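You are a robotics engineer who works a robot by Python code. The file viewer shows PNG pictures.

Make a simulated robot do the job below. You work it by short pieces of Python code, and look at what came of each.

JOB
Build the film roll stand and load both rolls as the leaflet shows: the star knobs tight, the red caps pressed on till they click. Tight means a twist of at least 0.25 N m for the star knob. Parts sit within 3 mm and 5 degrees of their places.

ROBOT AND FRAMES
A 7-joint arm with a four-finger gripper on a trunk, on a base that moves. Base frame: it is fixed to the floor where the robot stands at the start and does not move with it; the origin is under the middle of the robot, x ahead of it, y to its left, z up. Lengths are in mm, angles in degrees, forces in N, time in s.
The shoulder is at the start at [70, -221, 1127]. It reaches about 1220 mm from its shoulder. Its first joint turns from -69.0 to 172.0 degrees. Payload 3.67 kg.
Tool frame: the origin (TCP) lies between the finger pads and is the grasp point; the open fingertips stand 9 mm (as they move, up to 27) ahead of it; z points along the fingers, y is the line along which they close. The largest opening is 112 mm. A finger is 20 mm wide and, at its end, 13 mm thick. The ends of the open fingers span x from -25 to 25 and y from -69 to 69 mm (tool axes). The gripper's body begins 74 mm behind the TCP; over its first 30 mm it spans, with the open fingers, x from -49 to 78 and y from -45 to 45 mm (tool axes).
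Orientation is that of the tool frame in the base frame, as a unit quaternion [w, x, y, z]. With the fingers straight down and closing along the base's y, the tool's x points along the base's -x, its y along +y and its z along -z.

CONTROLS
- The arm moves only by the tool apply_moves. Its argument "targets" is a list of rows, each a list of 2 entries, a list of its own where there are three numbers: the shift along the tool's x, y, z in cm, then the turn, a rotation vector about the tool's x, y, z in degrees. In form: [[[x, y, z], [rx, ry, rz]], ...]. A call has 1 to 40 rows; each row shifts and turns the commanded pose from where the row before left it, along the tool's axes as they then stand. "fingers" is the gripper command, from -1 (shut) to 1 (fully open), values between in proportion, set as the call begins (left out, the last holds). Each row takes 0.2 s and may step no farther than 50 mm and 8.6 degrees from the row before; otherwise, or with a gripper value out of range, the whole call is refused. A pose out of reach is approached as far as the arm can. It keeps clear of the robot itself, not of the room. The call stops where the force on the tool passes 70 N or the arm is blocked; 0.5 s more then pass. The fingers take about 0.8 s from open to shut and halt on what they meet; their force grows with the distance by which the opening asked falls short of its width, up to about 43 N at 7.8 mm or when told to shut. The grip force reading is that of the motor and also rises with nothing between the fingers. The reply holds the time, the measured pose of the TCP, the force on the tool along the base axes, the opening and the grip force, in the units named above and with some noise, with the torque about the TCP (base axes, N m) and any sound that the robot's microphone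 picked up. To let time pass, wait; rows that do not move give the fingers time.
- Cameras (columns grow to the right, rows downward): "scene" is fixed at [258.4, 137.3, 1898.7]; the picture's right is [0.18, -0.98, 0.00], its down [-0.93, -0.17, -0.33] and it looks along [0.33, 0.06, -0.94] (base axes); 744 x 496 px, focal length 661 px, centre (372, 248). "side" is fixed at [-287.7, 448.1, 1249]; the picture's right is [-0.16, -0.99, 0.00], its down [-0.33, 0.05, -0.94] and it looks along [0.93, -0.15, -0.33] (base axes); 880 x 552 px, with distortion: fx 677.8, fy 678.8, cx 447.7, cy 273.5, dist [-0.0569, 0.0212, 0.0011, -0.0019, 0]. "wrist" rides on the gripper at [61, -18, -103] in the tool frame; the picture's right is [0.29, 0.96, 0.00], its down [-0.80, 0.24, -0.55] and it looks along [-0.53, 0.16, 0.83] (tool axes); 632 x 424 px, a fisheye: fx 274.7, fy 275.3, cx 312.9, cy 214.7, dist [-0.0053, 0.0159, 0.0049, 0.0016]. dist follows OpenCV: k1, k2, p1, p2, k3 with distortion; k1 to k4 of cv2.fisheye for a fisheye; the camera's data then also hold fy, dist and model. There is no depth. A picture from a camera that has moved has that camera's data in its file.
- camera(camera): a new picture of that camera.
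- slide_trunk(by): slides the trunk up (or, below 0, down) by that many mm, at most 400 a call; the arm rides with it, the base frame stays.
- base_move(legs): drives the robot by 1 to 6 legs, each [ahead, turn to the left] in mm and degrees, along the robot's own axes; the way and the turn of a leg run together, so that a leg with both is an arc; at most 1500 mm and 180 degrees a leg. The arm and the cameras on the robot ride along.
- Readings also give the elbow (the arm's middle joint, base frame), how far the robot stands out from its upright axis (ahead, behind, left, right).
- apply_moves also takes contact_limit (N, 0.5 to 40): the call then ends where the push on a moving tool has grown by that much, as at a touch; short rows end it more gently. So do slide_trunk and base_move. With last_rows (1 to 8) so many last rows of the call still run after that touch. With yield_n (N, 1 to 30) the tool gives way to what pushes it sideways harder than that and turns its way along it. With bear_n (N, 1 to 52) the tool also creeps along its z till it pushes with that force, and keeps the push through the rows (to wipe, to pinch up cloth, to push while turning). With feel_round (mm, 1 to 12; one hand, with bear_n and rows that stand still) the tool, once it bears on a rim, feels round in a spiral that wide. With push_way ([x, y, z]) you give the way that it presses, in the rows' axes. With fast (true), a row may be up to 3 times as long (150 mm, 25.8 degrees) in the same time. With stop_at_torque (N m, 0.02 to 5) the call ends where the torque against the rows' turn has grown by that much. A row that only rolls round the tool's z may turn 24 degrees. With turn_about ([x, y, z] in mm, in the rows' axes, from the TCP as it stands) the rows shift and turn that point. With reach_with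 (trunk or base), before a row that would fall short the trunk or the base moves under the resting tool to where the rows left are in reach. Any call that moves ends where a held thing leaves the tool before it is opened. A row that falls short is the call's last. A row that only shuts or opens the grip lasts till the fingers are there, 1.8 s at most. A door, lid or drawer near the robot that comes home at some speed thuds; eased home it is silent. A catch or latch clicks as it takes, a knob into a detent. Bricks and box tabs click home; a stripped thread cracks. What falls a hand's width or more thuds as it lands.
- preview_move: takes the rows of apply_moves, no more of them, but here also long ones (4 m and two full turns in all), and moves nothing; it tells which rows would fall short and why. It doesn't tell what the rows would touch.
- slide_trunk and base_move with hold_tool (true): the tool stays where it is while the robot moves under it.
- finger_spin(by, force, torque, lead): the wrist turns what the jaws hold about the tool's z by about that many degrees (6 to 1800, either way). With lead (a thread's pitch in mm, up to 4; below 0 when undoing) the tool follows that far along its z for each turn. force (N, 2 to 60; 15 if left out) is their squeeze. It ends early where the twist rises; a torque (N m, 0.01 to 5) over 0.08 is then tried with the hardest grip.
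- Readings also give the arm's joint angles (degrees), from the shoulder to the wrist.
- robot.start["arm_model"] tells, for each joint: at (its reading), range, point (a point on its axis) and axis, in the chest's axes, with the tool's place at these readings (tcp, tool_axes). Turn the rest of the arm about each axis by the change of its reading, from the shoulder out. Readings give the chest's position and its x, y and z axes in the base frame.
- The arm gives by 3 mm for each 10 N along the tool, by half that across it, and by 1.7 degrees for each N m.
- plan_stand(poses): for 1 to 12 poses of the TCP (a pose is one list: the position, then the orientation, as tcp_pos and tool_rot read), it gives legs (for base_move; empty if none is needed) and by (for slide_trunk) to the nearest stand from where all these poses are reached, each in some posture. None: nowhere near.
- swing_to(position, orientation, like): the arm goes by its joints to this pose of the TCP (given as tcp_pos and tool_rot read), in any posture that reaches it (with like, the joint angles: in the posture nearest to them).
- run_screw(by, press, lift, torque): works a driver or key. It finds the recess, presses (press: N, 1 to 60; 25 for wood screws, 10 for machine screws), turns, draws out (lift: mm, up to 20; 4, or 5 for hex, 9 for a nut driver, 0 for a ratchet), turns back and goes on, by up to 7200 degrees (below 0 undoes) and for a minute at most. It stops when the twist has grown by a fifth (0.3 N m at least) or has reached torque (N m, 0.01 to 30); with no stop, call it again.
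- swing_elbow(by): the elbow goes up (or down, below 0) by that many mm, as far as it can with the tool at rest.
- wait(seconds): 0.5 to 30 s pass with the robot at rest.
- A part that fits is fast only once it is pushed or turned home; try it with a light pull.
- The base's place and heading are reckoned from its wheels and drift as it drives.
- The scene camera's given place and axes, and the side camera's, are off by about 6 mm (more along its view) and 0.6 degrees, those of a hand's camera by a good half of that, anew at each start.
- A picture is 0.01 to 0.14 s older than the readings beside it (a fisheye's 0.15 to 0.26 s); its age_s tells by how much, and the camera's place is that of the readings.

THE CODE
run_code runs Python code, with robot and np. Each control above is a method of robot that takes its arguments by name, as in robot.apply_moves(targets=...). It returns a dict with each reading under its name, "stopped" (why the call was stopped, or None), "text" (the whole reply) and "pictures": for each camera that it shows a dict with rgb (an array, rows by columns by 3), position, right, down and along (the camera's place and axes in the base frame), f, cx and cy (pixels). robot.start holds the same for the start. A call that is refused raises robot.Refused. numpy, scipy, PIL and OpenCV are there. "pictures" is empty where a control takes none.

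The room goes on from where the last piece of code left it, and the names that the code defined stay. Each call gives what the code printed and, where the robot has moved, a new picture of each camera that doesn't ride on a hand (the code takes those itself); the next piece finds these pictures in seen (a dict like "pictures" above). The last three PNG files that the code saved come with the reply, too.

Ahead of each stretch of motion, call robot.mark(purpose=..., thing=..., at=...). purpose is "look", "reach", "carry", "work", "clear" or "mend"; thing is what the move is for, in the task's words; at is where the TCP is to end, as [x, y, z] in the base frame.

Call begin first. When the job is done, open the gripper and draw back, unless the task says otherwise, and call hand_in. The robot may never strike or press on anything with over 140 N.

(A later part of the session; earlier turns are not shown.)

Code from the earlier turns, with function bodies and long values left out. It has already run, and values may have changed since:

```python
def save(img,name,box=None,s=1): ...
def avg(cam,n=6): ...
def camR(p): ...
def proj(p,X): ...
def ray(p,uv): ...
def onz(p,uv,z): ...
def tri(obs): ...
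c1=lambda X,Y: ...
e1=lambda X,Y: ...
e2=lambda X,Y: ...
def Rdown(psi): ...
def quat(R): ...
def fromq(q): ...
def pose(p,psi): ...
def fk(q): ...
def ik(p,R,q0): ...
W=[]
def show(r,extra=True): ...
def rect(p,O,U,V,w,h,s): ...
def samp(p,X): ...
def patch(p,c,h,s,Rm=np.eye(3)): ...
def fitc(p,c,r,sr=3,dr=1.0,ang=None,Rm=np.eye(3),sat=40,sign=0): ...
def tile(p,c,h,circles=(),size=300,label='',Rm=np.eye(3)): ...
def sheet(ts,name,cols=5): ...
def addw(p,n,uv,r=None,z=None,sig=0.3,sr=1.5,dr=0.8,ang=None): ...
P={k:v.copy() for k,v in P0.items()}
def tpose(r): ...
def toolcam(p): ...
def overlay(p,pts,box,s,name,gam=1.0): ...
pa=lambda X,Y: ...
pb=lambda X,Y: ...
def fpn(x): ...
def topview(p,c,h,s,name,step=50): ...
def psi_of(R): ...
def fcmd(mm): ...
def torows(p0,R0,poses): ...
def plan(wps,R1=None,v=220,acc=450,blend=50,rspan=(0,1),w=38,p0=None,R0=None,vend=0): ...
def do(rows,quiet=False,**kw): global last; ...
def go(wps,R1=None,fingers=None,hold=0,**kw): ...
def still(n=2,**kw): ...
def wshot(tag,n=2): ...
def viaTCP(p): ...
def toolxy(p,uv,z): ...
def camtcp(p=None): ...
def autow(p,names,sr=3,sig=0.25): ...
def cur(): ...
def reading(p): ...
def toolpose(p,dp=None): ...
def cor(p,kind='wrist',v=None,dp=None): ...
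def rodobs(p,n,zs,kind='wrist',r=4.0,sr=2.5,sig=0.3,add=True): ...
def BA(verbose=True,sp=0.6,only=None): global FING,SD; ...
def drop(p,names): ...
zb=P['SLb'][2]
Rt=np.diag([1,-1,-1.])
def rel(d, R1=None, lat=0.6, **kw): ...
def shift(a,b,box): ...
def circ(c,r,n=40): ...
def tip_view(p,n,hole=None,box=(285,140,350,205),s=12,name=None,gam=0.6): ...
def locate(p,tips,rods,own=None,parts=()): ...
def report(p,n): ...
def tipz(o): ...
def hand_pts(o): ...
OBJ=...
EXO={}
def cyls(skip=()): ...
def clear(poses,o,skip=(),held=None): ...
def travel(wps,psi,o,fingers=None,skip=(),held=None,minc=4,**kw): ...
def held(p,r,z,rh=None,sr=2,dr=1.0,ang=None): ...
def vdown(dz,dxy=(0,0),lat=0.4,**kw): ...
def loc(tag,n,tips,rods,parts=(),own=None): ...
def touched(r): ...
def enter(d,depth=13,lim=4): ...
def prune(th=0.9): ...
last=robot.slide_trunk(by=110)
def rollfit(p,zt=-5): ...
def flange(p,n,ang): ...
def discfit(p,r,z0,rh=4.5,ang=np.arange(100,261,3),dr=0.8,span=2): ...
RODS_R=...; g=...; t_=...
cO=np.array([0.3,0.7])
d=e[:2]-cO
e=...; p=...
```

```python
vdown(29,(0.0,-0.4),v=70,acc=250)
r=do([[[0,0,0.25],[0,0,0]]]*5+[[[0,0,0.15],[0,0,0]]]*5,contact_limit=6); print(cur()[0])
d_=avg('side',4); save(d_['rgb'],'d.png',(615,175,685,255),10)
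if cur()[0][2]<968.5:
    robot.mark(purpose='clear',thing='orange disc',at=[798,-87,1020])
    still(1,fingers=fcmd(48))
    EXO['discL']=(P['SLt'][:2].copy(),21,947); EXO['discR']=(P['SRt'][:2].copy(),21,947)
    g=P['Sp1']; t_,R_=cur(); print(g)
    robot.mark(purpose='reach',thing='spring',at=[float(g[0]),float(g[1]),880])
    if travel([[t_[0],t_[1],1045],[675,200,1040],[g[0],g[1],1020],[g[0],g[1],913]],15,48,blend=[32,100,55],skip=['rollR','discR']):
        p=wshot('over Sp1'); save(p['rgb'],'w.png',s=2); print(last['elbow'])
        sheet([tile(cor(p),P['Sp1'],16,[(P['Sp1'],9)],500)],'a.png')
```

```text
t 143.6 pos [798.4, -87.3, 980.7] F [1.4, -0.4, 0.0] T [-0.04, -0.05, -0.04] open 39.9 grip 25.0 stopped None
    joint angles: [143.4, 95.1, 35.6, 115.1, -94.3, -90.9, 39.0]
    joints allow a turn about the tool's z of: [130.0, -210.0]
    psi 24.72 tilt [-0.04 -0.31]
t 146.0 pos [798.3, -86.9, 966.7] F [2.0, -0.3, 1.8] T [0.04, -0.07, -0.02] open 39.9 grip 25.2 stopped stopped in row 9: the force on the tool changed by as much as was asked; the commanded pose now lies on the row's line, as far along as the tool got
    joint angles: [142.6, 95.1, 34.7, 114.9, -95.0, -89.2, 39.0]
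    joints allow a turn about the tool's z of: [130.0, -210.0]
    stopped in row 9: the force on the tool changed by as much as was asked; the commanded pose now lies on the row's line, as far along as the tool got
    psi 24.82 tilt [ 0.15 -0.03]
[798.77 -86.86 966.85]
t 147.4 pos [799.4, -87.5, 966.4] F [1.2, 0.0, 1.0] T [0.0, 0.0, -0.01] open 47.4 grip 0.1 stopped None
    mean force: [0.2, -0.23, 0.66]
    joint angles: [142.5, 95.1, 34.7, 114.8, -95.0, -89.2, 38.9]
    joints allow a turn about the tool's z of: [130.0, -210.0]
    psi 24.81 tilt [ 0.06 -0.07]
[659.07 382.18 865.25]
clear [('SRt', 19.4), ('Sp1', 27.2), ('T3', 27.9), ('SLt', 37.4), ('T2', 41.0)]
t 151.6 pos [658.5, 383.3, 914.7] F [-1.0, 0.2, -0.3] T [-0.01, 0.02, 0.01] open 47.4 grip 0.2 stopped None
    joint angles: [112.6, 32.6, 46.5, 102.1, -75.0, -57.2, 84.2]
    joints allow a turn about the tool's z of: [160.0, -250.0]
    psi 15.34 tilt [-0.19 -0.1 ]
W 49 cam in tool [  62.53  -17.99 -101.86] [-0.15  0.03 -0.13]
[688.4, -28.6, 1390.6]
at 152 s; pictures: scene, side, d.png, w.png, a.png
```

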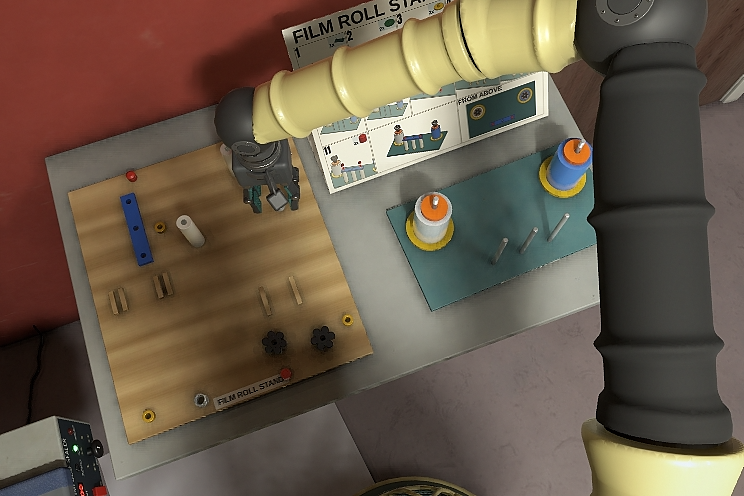

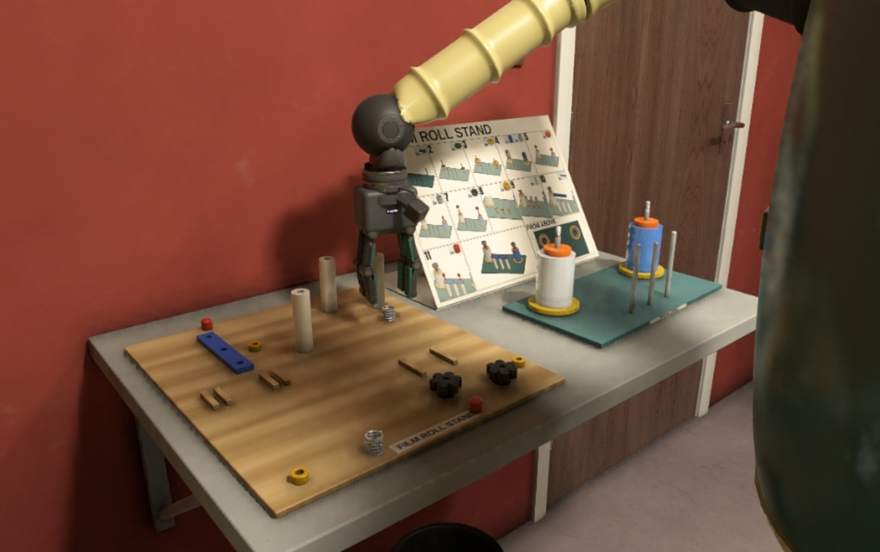

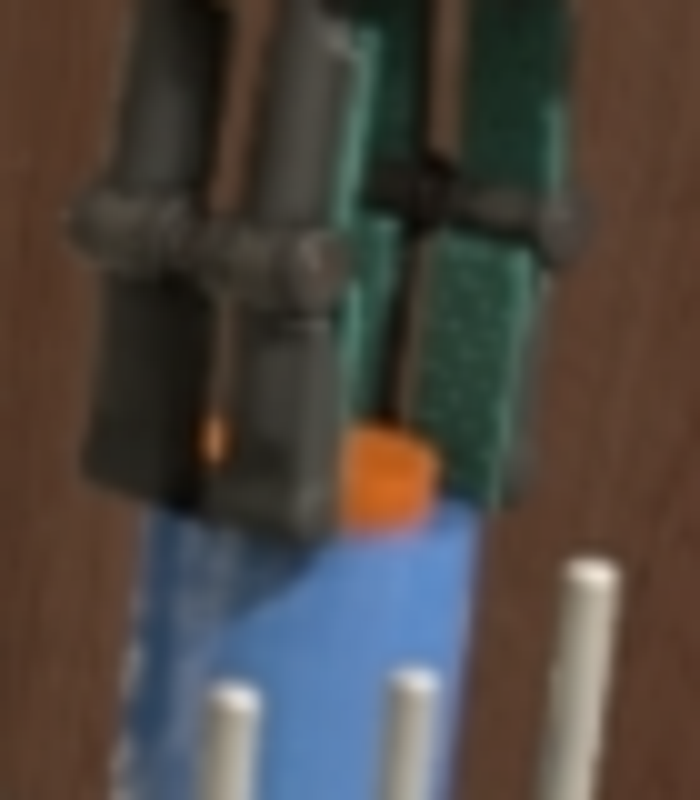

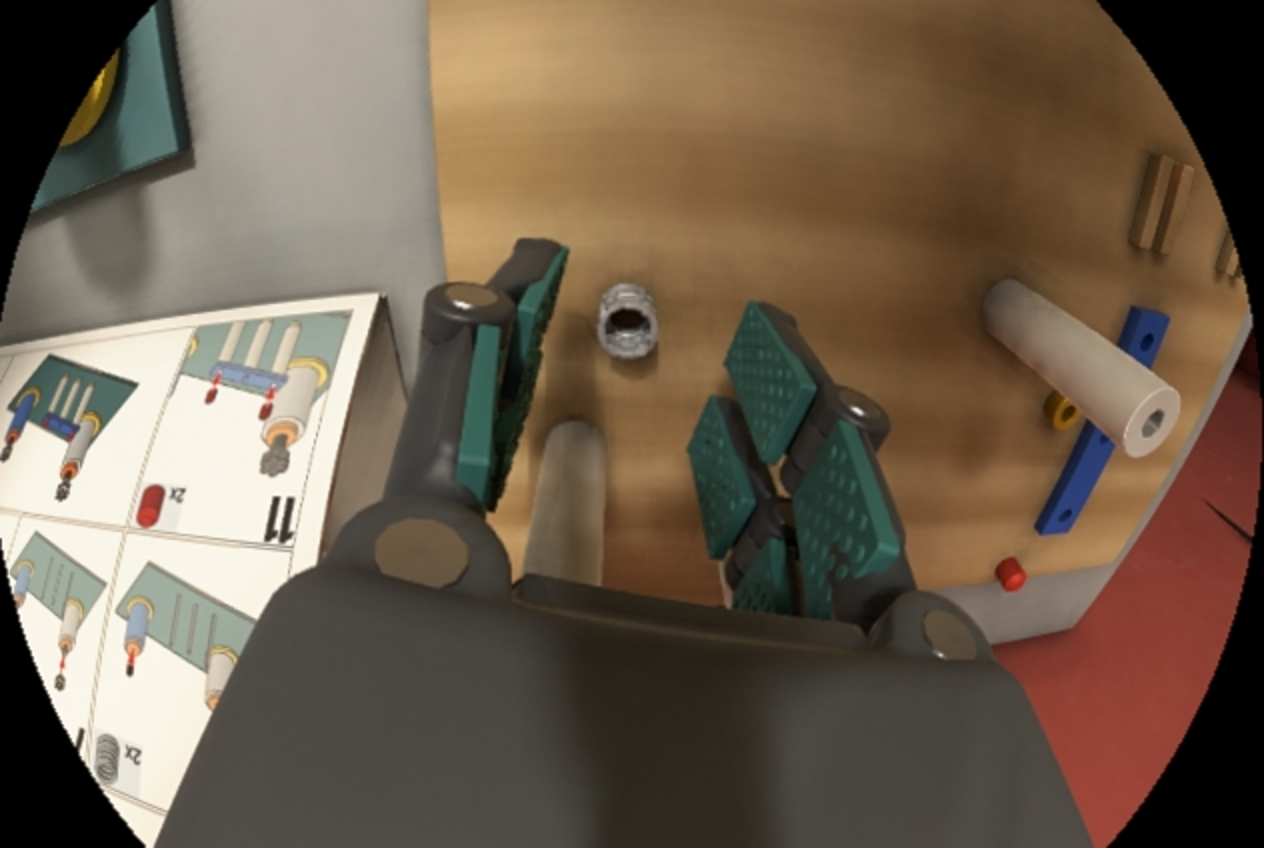

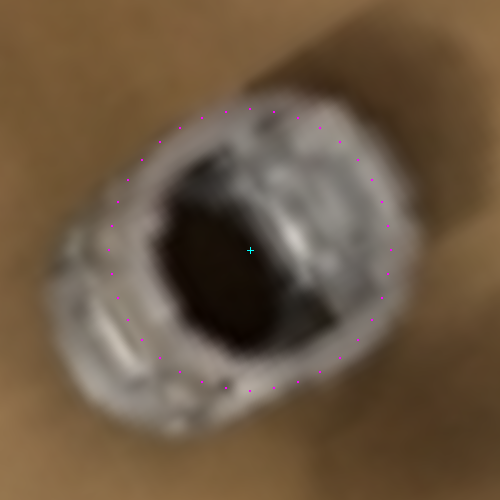

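```python
p=W[49]; q=cor(p)
c,rr,sc=fitc(q,P['Sp1']+[1.6,0.9,0],9,sr=1.2,dr=0.4,ang=np.arange(-50,115,3)); print(c-P['Sp1'],rr)
addw(p,'Sp1',proj(q,c)[0],sig=0.3); ts=autow(p,['T1','B1','B3'],sr=2.5); addw(p,'bBL',np.array((176,152))/2-0.5,sig=0.7)
BA(only=1,sp=1.0); e=report(p,'Sp1'); ts.append(tile(cor(p),P['Sp1'],14,[(P['Sp1'],rr)],250)); sheet(ts,'a.png')
if np.hypot(e[0],e[1])<5 and 40<e[2]<55:
    rel([e[0],e[1],e[2]-14.5],v=90,acc=250,lat=0.7,fingers=30)
    still(2,fingers=fcmd(9.5))
    p=wshot('Sp1 gripped'); save(p['rgb'],'w.png',(240,110,400,260),6)
```

```text
[1.48 0.69 0.  ] 9.297916666666666
chi2/n 0.59 wrist [-2.24  1.16 -3.29 -0.07  0.14 -0.47] sd [0.15 0.27 0.58 0.03 0.04 0.04] cam in tool [  61.17  -20.4  -106.88]
wrist SR released [-1.43  0.65  0.    0.   -0.01 -0.01] [] []
Sp1 in tool [-2.66 -0.76 48.56] tool [657.06 382.44 913.65] tilt [-0.21 -0.05]
t 152.6 pos [661.6, 382.1, 880.0] F [0.0, 0.0, -0.2] T [0.02, 0.0, 0.02] open 29.5 grip 0.0 stopped None
    joint angles: [109.7, 32.2, 46.0, 100.8, -76.9, -55.4, 84.9]
    joints allow a turn about the tool's z of: [90.0, -250.0]
    psi 14.75 tilt [-0.27 -0.12]
t 153.8 pos [661.3, 382.6, 880.5] F [-0.9, 0.2, 1.1] T [0.02, -0.03, -0.02] open 18.2 grip 32.5 stopped None
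    mean force: [-0.17, 0.05, -0.04]
    joint angles: [109.9, 32.1, 45.8, 100.9, -77.3, -55.2, 85.0]
    joints allow a turn about the tool's z of: [90.0, -250.0]
    psi 15.01 tilt [0.11 0.06]
W 50 cam in tool [  60.54  -17.85 -102.77] [-0.14 -0.01 -0.09]
at 154 s; pictures: scene, side, a.png, w.png
```

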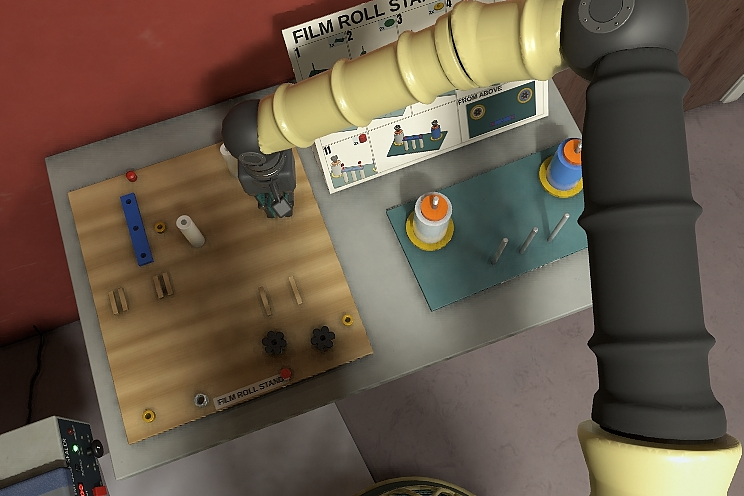

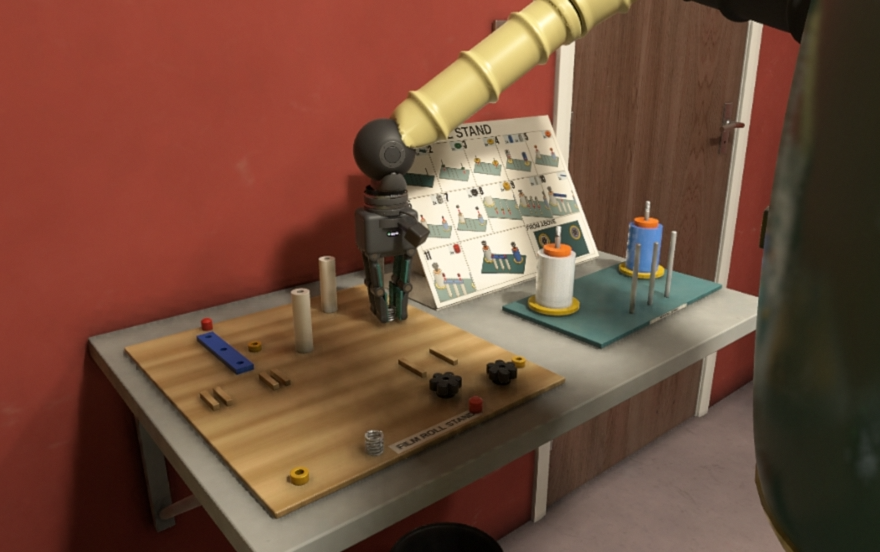

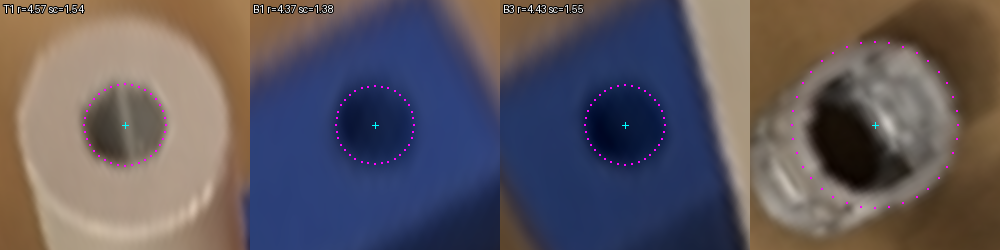

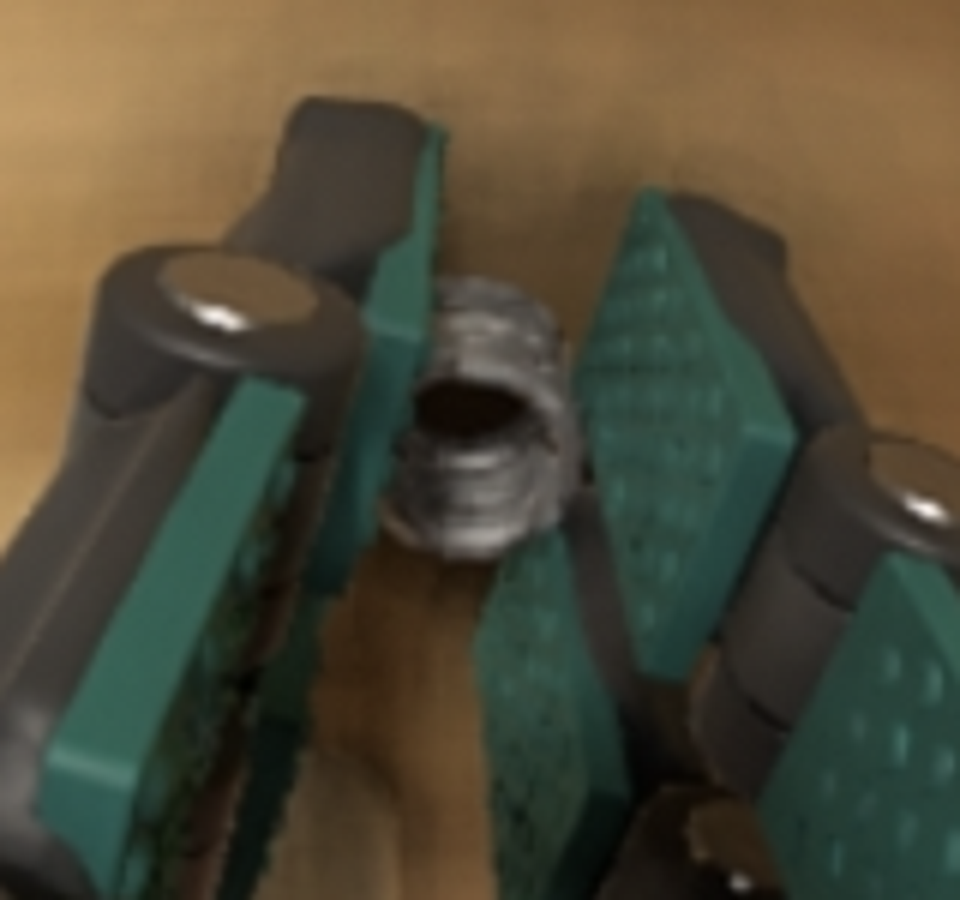

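```python
OBJ.pop('Sp1',None); g=P['SLt']; t_,R_=cur()
robot.mark(purpose='carry',thing='spring',at=[float(g[0]),float(g[1]),980])
RODS_L=[('SRt',zb+107,zb+111,2),('PLt',zb+30,zb+95,3),('PMt',zb+35,zb+88,3),('PRt',zb+45,zb+95,3)]
if travel([[t_[0],t_[1],1000],[g[0]-3,g[1]+60,1070],[g[0],g[1],1072],[g[0],g[1],1032]],0,18,held=(9,34),blend=[60,60,25],rspan=(0.1,0.7)):
    p,e=loc('over SL Sp','SLt',['PLt','PMt','PRt'],RODS_L,['T1','T3'])
    save(p['rgb'],'w.png',(220,60,420,260),5)
    q=cor(p,'tool'); c,rr,sc=fitc(q,[0,0,14.5],9.3,sr=2,dr=0.4,Rm=Rt,ang=np.arange(100,230,3)); print(c,rr); cb,rb,sc=fitc(q,[0,0,33],9.3,sr=2,dr=0,Rm=Rt,ang=np.arange(-50,50,3)); print(cb)
    d_=avg('side',4); save(d_['rgb'],'d.png',(530,180,595,260),11)
```

```text
clear [('SLt', 18.6), ('T3', 20.4), ('T2', 33.8), ('leaflet', 38.0), ('discL', 51.0)]
t 156.8 pos [663.1, 121.1, 1035.1] F [-0.2, -0.4, -0.2] T [-0.01, 0.02, 0.04] open 18.2 grip 33.5 stopped None
    joint angles: [137.7, 64.6, 36.1, 125.8, -79.6, -72.2, 92.2]
    joints allow a turn about the tool's z of: [80.0, -260.0]
    psi 0.02 tilt [-0.13 -0.03]
W 51 cam in tool [  61.61  -17.9  -103.05] [-0.05  0.2   0.04]
chi2/n 0.59 wrist [-2.24  1.17 -3.29 -0.08  0.14 -0.47] sd [0.15 0.27 0.58 0.03 0.04 0.04] cam in tool [  61.16  -20.39 -106.88]
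chi2/n 0.59 wrist [-2.24  1.17 -3.29 -0.08  0.14 -0.47] sd [0.15 0.27 0.58 0.03 0.04 0.04] cam in tool [  61.16  -20.39 -106.88]
dp [-0.32 -0.43 -1.14 -0.03  0.02  0.04]
SLt in tool [-0.23  1.89 54.37] tool [ 662.64  120.69 1033.83] tilt [-0.15 -0.05]
[ 0.94  0.4  14.5 ] 9.3078125
[ 1.48  0.38 33.  ]
at 157 s; pictures: scene, side, a.png, w.png, d.png
```

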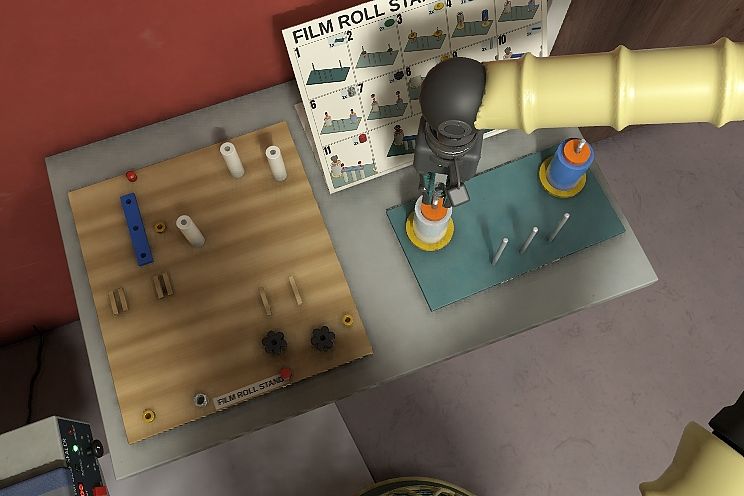

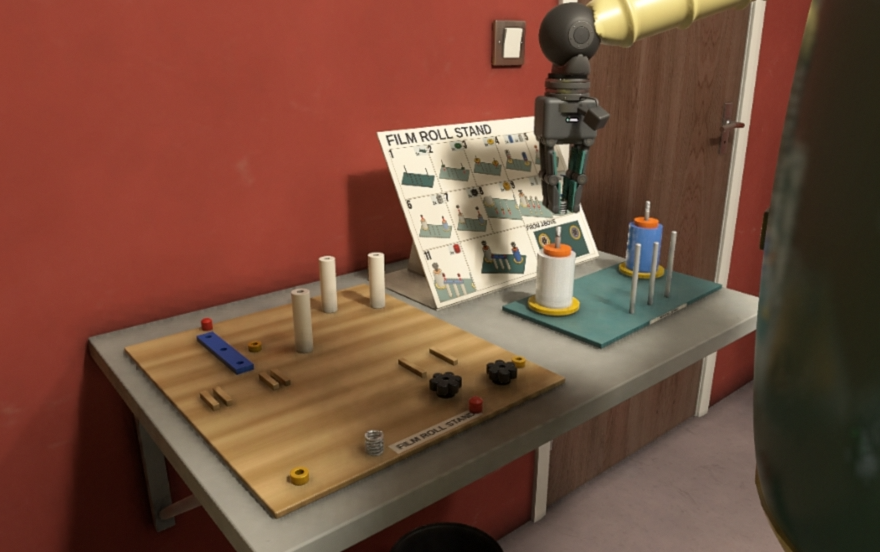

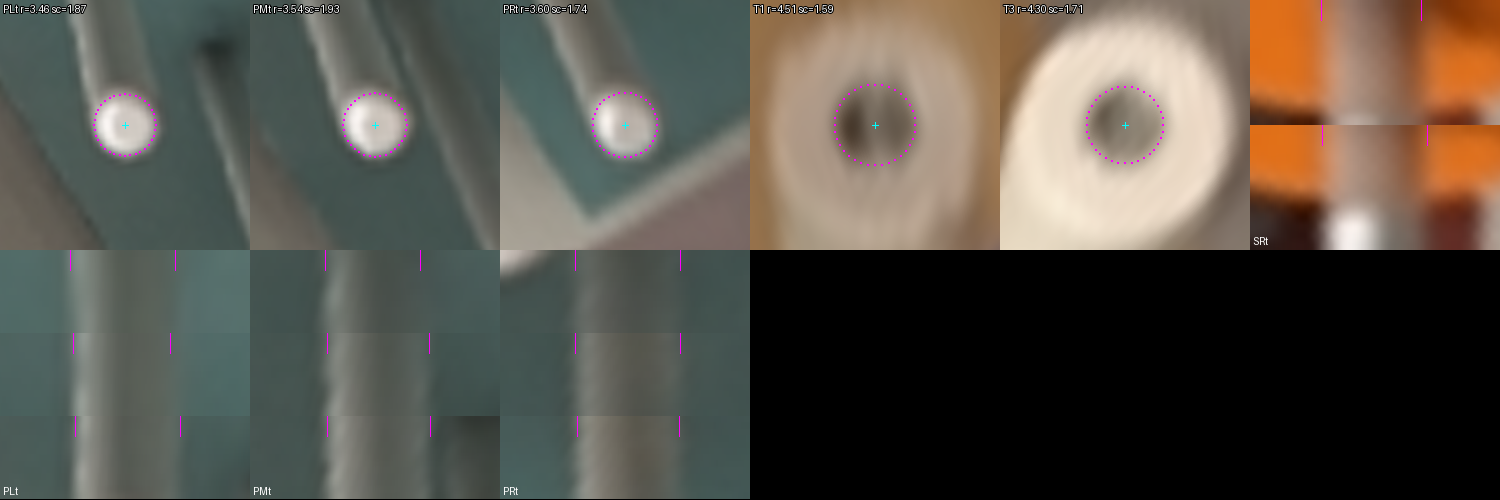

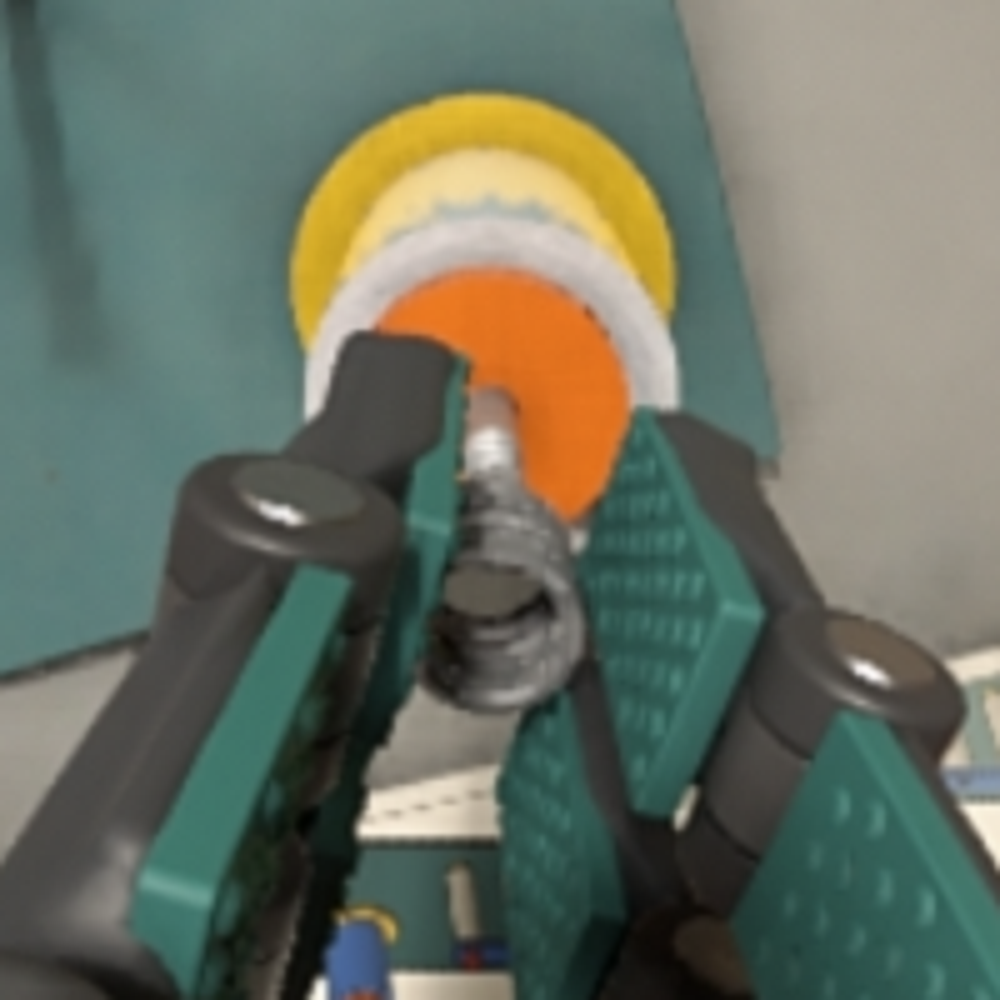

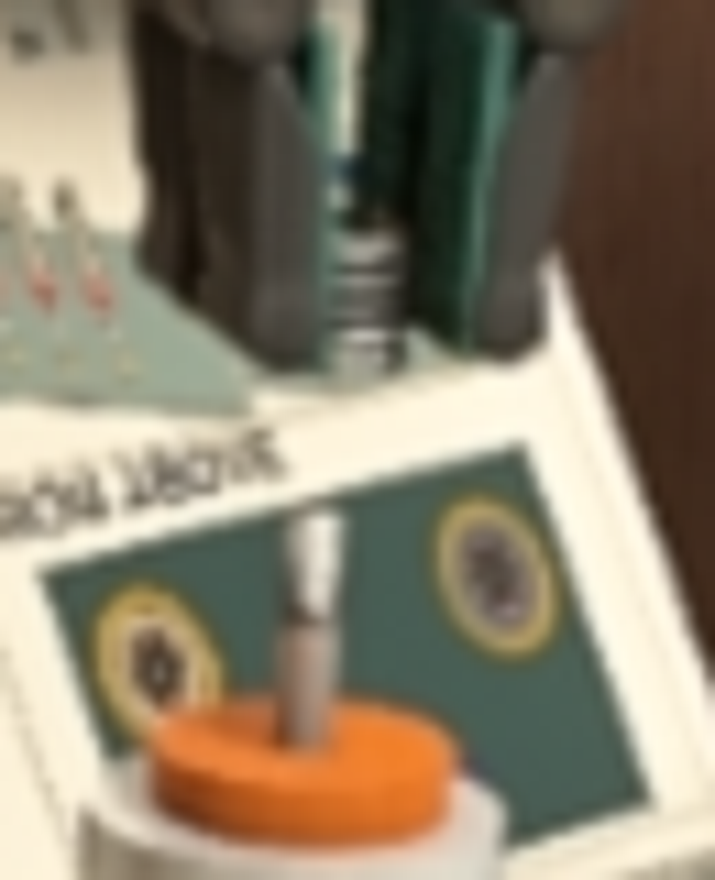

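```python
cS=np.array([1.0,0.35]); d=e[:2]-cS
rel([d[0],d[1],17],v=60,acc=200,lat=0.9)
r=do([[[0,0,0.3],[0,0,0]]]*2+[[[0,0,0.5],[0,0,0]]]*5+[[[0,0,0.2],[0,0,0]]]*6,contact_limit=4); print(cur()[0])
p,e=loc('Sp on SL','SLt',['PLt','PMt'],RODS_L,['T3'])
save(p['rgb'],'w.png',(220,60,420,260),5)
d_=avg('side',4); save(d_['rgb'],'d.png',(530,195,595,275),11)
```

```text
t 157.7 pos [663.3, 124.0, 1015.8] F [-0.5, 0.4, 0.7] T [0.02, -0.01, 0.02] open 18.2 grip 33.1 stopped None
    joint angles: [136.1, 63.8, 35.2, 125.6, -80.9, -70.0, 92.7]
    joints allow a turn about the tool's z of: [80.0, -260.0]
    psi 0.07 tilt [-0.11 -0.07]
t 160.5 pos [664.6, 123.2, 980.9] F [0.9, 0.8, 2.2] T [0.0, -0.01, -0.02] open 18.2 grip 33.4 stopped stopped in row 11: the force on the tool changed by as much as was asked; the commanded pose now lies on the row's line, as far along as the tool got
    joint angles: [132.7, 63.4, 34.4, 125.4, -83.9, -67.1, 93.6]
    joints allow a turn about the tool's z of: [80.0, -260.0]
    stopped in row 11: the force on the tool changed by as much as was asked; the commanded pose now lies on the row's line, as far along as the tool got
    psi -0.03 tilt [-0.18 -0.04]
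[664.34 123.14 980.52]
W 52 cam in tool [  61.71  -17.9  -102.65] [-0.08  0.1  -0.06]
chi2/n 0.58 wrist [-2.24  1.17 -3.29 -0.08  0.14 -0.46] sd [0.15 0.27 0.58 0.03 0.04 0.04] cam in tool [  61.16  -20.39 -106.89]
chi2/n 0.58 wrist [-2.24  1.17 -3.29 -0.08  0.14 -0.46] sd [0.15 0.27 0.58 0.03 0.04 0.04] cam in tool [  61.16  -20.4  -106.89]
dp [-0.33 -0.08 -0.29  0.02  0.01  0.04]
SLt in tool [ 1.28 -0.54  0.74] tool [664.01 123.07 980.23] tilt [-0.19 -0.02]
at 160 s; pictures: scene, side, a.png, w.png, d.png
```

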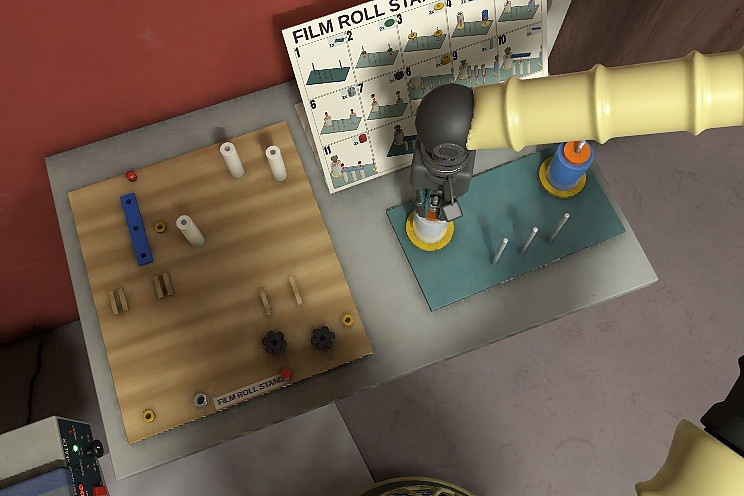

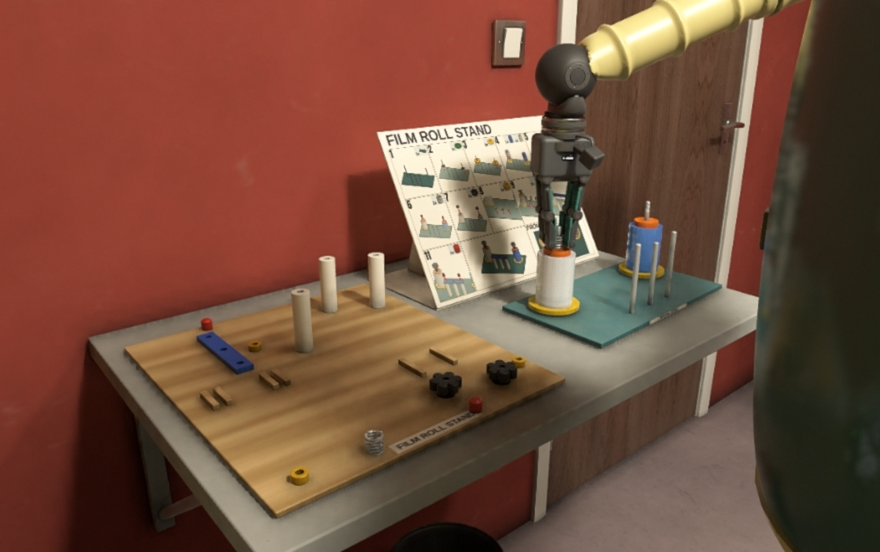

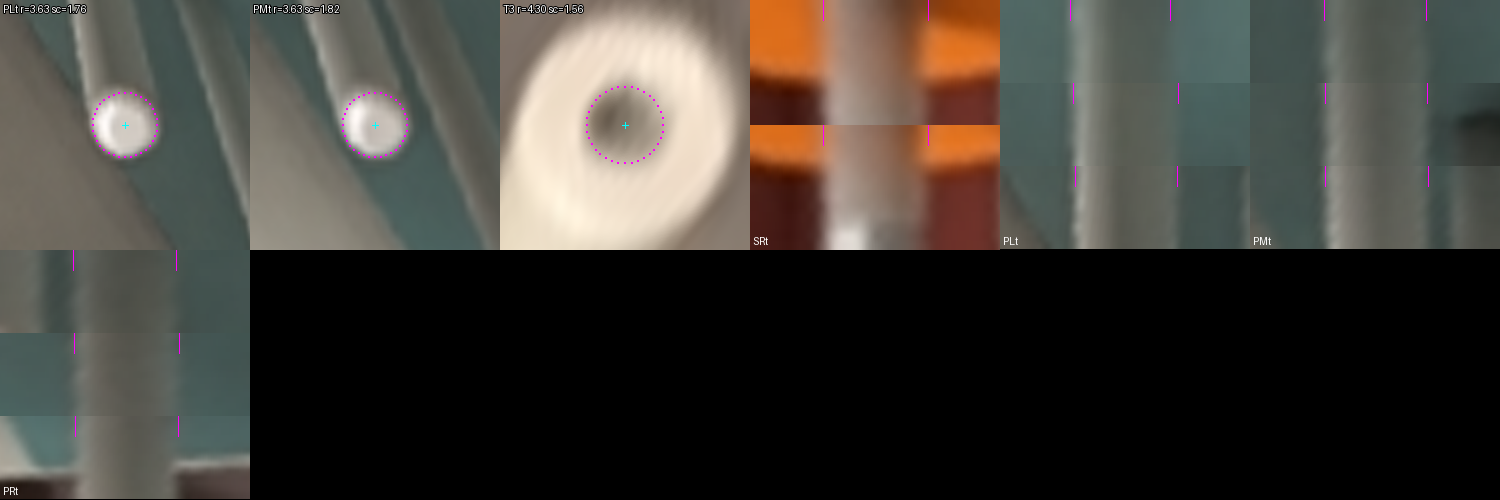

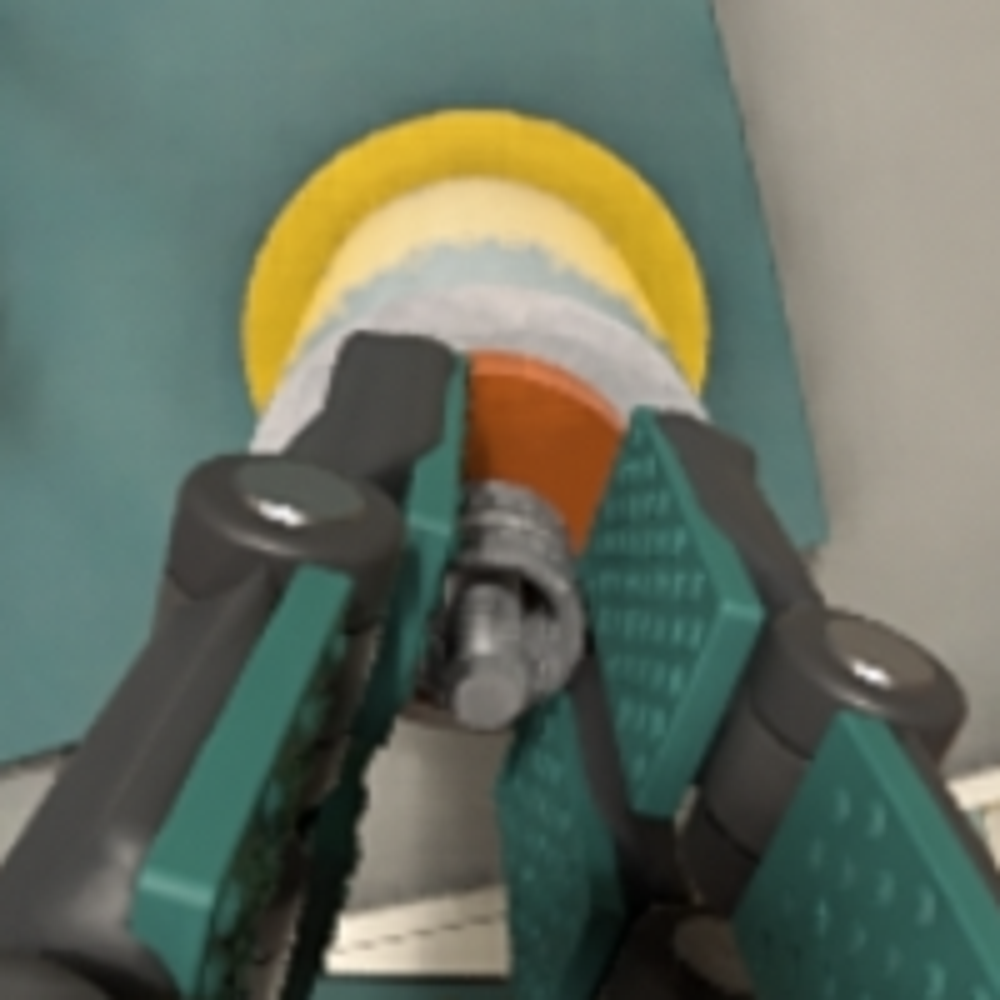

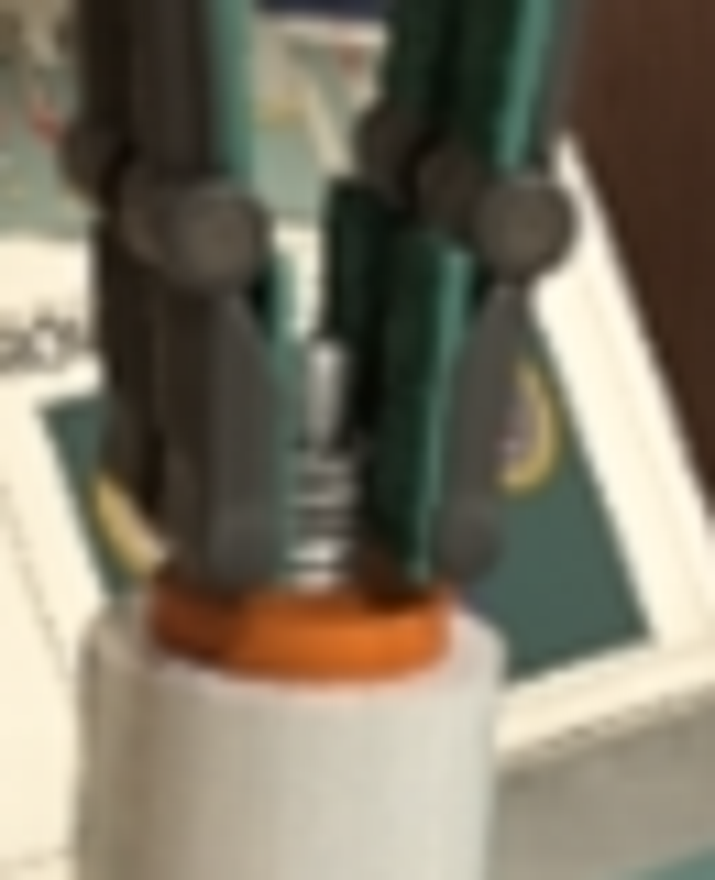

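```python
robot.mark(purpose='clear',thing='spring',at=[663,122,1020])
still(1,fingers=fcmd(31))
g=P['Sp2']; t_,R_=cur(); print(g)
robot.mark(purpose='reach',thing='spring',at=[float(g[0]),float(g[1]),880])
if travel([[t_[0],t_[1],1040],[g[0],g[1],1000],[g[0],g[1],913]],35,31,blend=[28,55],rspan=(0.15,0.8),skip=['rollL','discL']):
    p=wshot('over Sp2'); save(p['rgb'],'w.png',s=2); print(last['elbow'])
    q=cor(p); ps=psi_of(cur()[1])
    c,rr,sc=fitc(q,P['Sp2'],9.3,sr=3.5,dr=0.2,ang=ps+np.arange(-65,100,3)); print(c-P['Sp2'],rr,sc)
    sheet([tile(q,c,16,[(c,rr)],500)],'a.png')
```

```text
t 161.1 pos [663.4, 123.9, 980.3] F [0.1, -0.3, -1.0] T [0.0, 0.0, 0.0] open 30.8 grip 0.0 stopped None
    mean force: [-0.03, -0.02, 0.53]
    joint angles: [132.7, 63.3, 34.4, 125.5, -83.9, -67.0, 93.7]
    joints allow a turn about the tool's z of: [80.0, -260.0]
    psi 0.03 tilt [-0.2  -0.03]
[320.43 426.09 865.45]
clear [('SLt', 10.5), ('Sp2', 21.8), ('C3', 55.1), ('PLt', 82.0), ('K1', 89.6)]
t 164.7 pos [321.1, 427.3, 913.7] F [-0.1, -0.4, -0.1] T [-0.01, -0.02, -0.02] open 30.8 grip 0.0 stopped None
    joint angles: [113.4, 9.6, 54.4, 119.6, -82.7, -52.4, 107.1]
    joints allow a turn about the tool's z of: [90.0, -280.0]
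    psi 34.95 tilt [0.08 0.06]
W 53 cam in tool [  61.49  -18.74 -102.91] [ 0.08 -0.03 -0.14]
[597.5, 161.8, 1421.7]
[-1.13 -0.78  0.  ] 9.566145833333334 1.0881378414127352
at 165 s; pictures: scene, side, w.png, a.png
```

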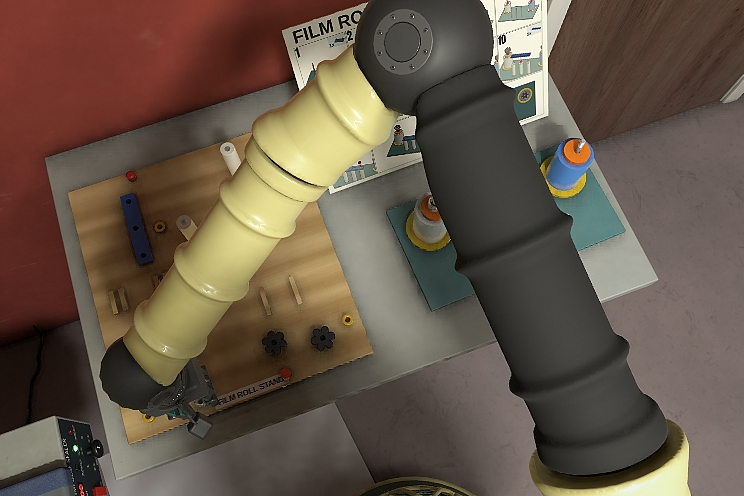

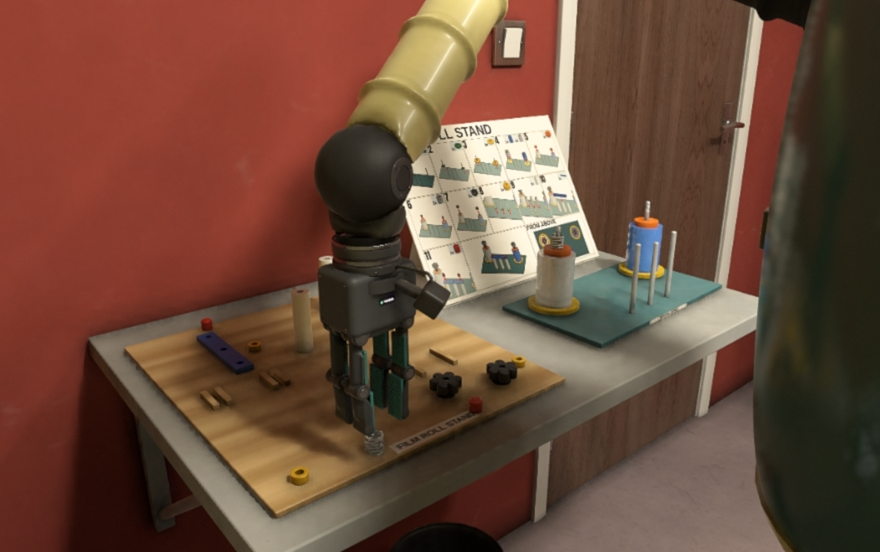

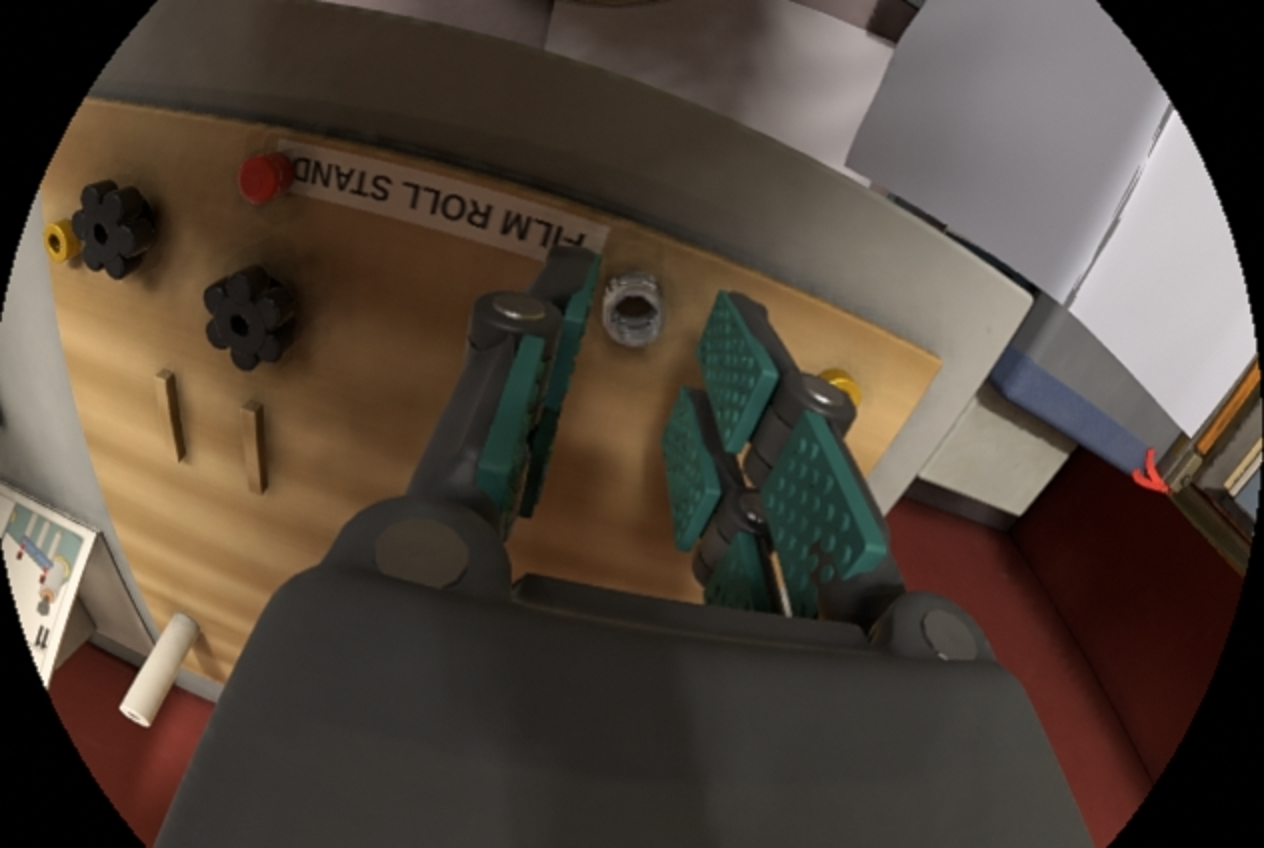

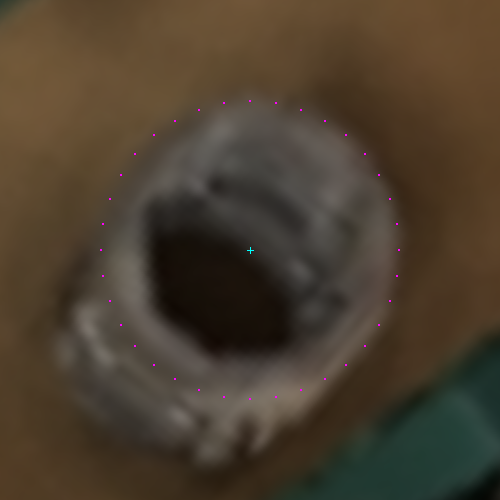

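```python
addw(p,'Sp2',proj(q,c)[0],sig=0.3); ts=autow(p,['K1','K2','C2'],sr=2.5); addw(p,'wFL',np.array((941,358))/2-0.5,sig=0.6); addw(p,'R2',np.array((259,179))/2-0.5,sig=0.7)
BA(only=1,sp=1.0); e=report(p,'Sp2')
RODS_R=[('PLt',zb+35,zb+90,3),('PMt',zb+35,zb+70,3),('PRt',zb+35,zb+85,3)]
if np.hypot(e[0],e[1])<5 and 40<e[2]<55:
    rel([e[0],e[1],e[2]-14.5],v=90,acc=250,lat=0.7)
    still(2,fingers=fcmd(9.5))
    if 13<last['opening']<21:
        OBJ.pop('Sp2',None); g=P['SRt']; t_,R_=cur()
        robot.mark(purpose='carry',thing='spring',at=[float(g[0]),float(g[1]),980])
        if travel([[t_[0],t_[1],990],[620,110,1065],[g[0],g[1],1080],[g[0],g[1],1032]],25,18,held=(9,34),blend=[70,130,28]):
            p,e=loc('over SR Sp','SRt',['PLt','PMt','PRt'],RODS_R+[('SRt',954,957,2)],own='SRt')
            save(p['rgb'],'w.png',(220,60,420,260),5)
            q=cor(p,'tool'); c,rr,sc=fitc(q,[0,0,14.5],9.3,sr=2,dr=0.4,Rm=Rt,ang=np.arange(100,230,3)); print(c,rr); cb,rb,sc=fitc(q,[0,0,33],9.3,sr=2,dr=0,Rm=Rt,ang=np.arange(-50,50,3)); print(cb)
```

```text
chi2/n 0.59 wrist [-2.26  1.18 -3.28 -0.08  0.13 -0.46] sd [0.15 0.27 0.58 0.03 0.04 0.04] cam in tool [  61.15  -20.41 -106.89]
wrist SR released [-1.4   0.66  0.    0.   -0.01 -0.01] [] []
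Sp2 in tool [ 2.09 -0.22 48.51] tool [321.47 427.28 913.87] tilt [0.04 0.09]
t 165.9 pos [319.8, 425.9, 879.7] F [-0.2, 1.0, -0.4] T [0.0, 0.01, -0.03] open 30.8 grip 0.0 stopped None
    joint angles: [110.7, 8.6, 52.7, 118.8, -86.2, -51.2, 108.9]
    joints allow a turn about the tool's z of: [60.0, -280.0]
    psi 34.97 tilt [0.11 0.05]
t 166.8 pos [320.0, 425.9, 879.4] F [0.3, -0.2, 0.2] T [0.01, -0.02, -0.02] open 15.6 grip 22.3 stopped None
    mean force: [-0.12, 0.05, -0.13]
    joint angles: [110.7, 8.6, 52.7, 118.8, -86.2, -51.1, 108.9]
    joints allow a turn about the tool's z of: [60.0, -280.0]
    psi 34.98 tilt [0.09 0.05]
clear [('SRt', 18.9), ('discR', 51.0), ('C3', 52.5), ('SLt', 55.8), ('rollR', 60.0)]
t 171.7 pos [796.1, -88.0, 1031.5] F [0.2, 0.4, -0.7] T [-0.02, 0.02, 0.02] open 15.6 grip 25.4 stopped None
    joint angles: [143.8, 94.8, 41.4, 115.9, -91.6, -96.4, 39.7]
    joints allow a turn about the tool's z of: [130.0, -210.0]
    psi 24.92 tilt [-0.01  0.04]
W 54 cam in tool [  59.61  -16.82 -103.26] [-0.13 -0.04 -0.08]
chi2/n 0.6 wrist [-2.25  1.18 -3.3  -0.08  0.13 -0.46] sd [0.15 0.27 0.58 0.03 0.03 0.04] cam in tool [  61.15  -20.4  -106.9 ]
chi2/n 0.6 wrist [-2.25  1.19 -3.3  -0.08  0.13 -0.46] sd [0.15 0.27 0.58 0.03 0.03 0.04] cam in tool [  61.15  -20.4  -106.9 ]
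dp [-0.55 -1.66 -0.8  -0.06 -0.   -0.04]
SRt in tool [-2.82  0.72 51.4 ] tool [ 795.98  -88.99 1030.53] tilt [-0.01 -0.01]
[-0.67  0.38 14.5 ] 8.908333333333333
[-1.04  0.4  33.  ]
at 172 s; pictures: scene, side, a.png, w.png
```

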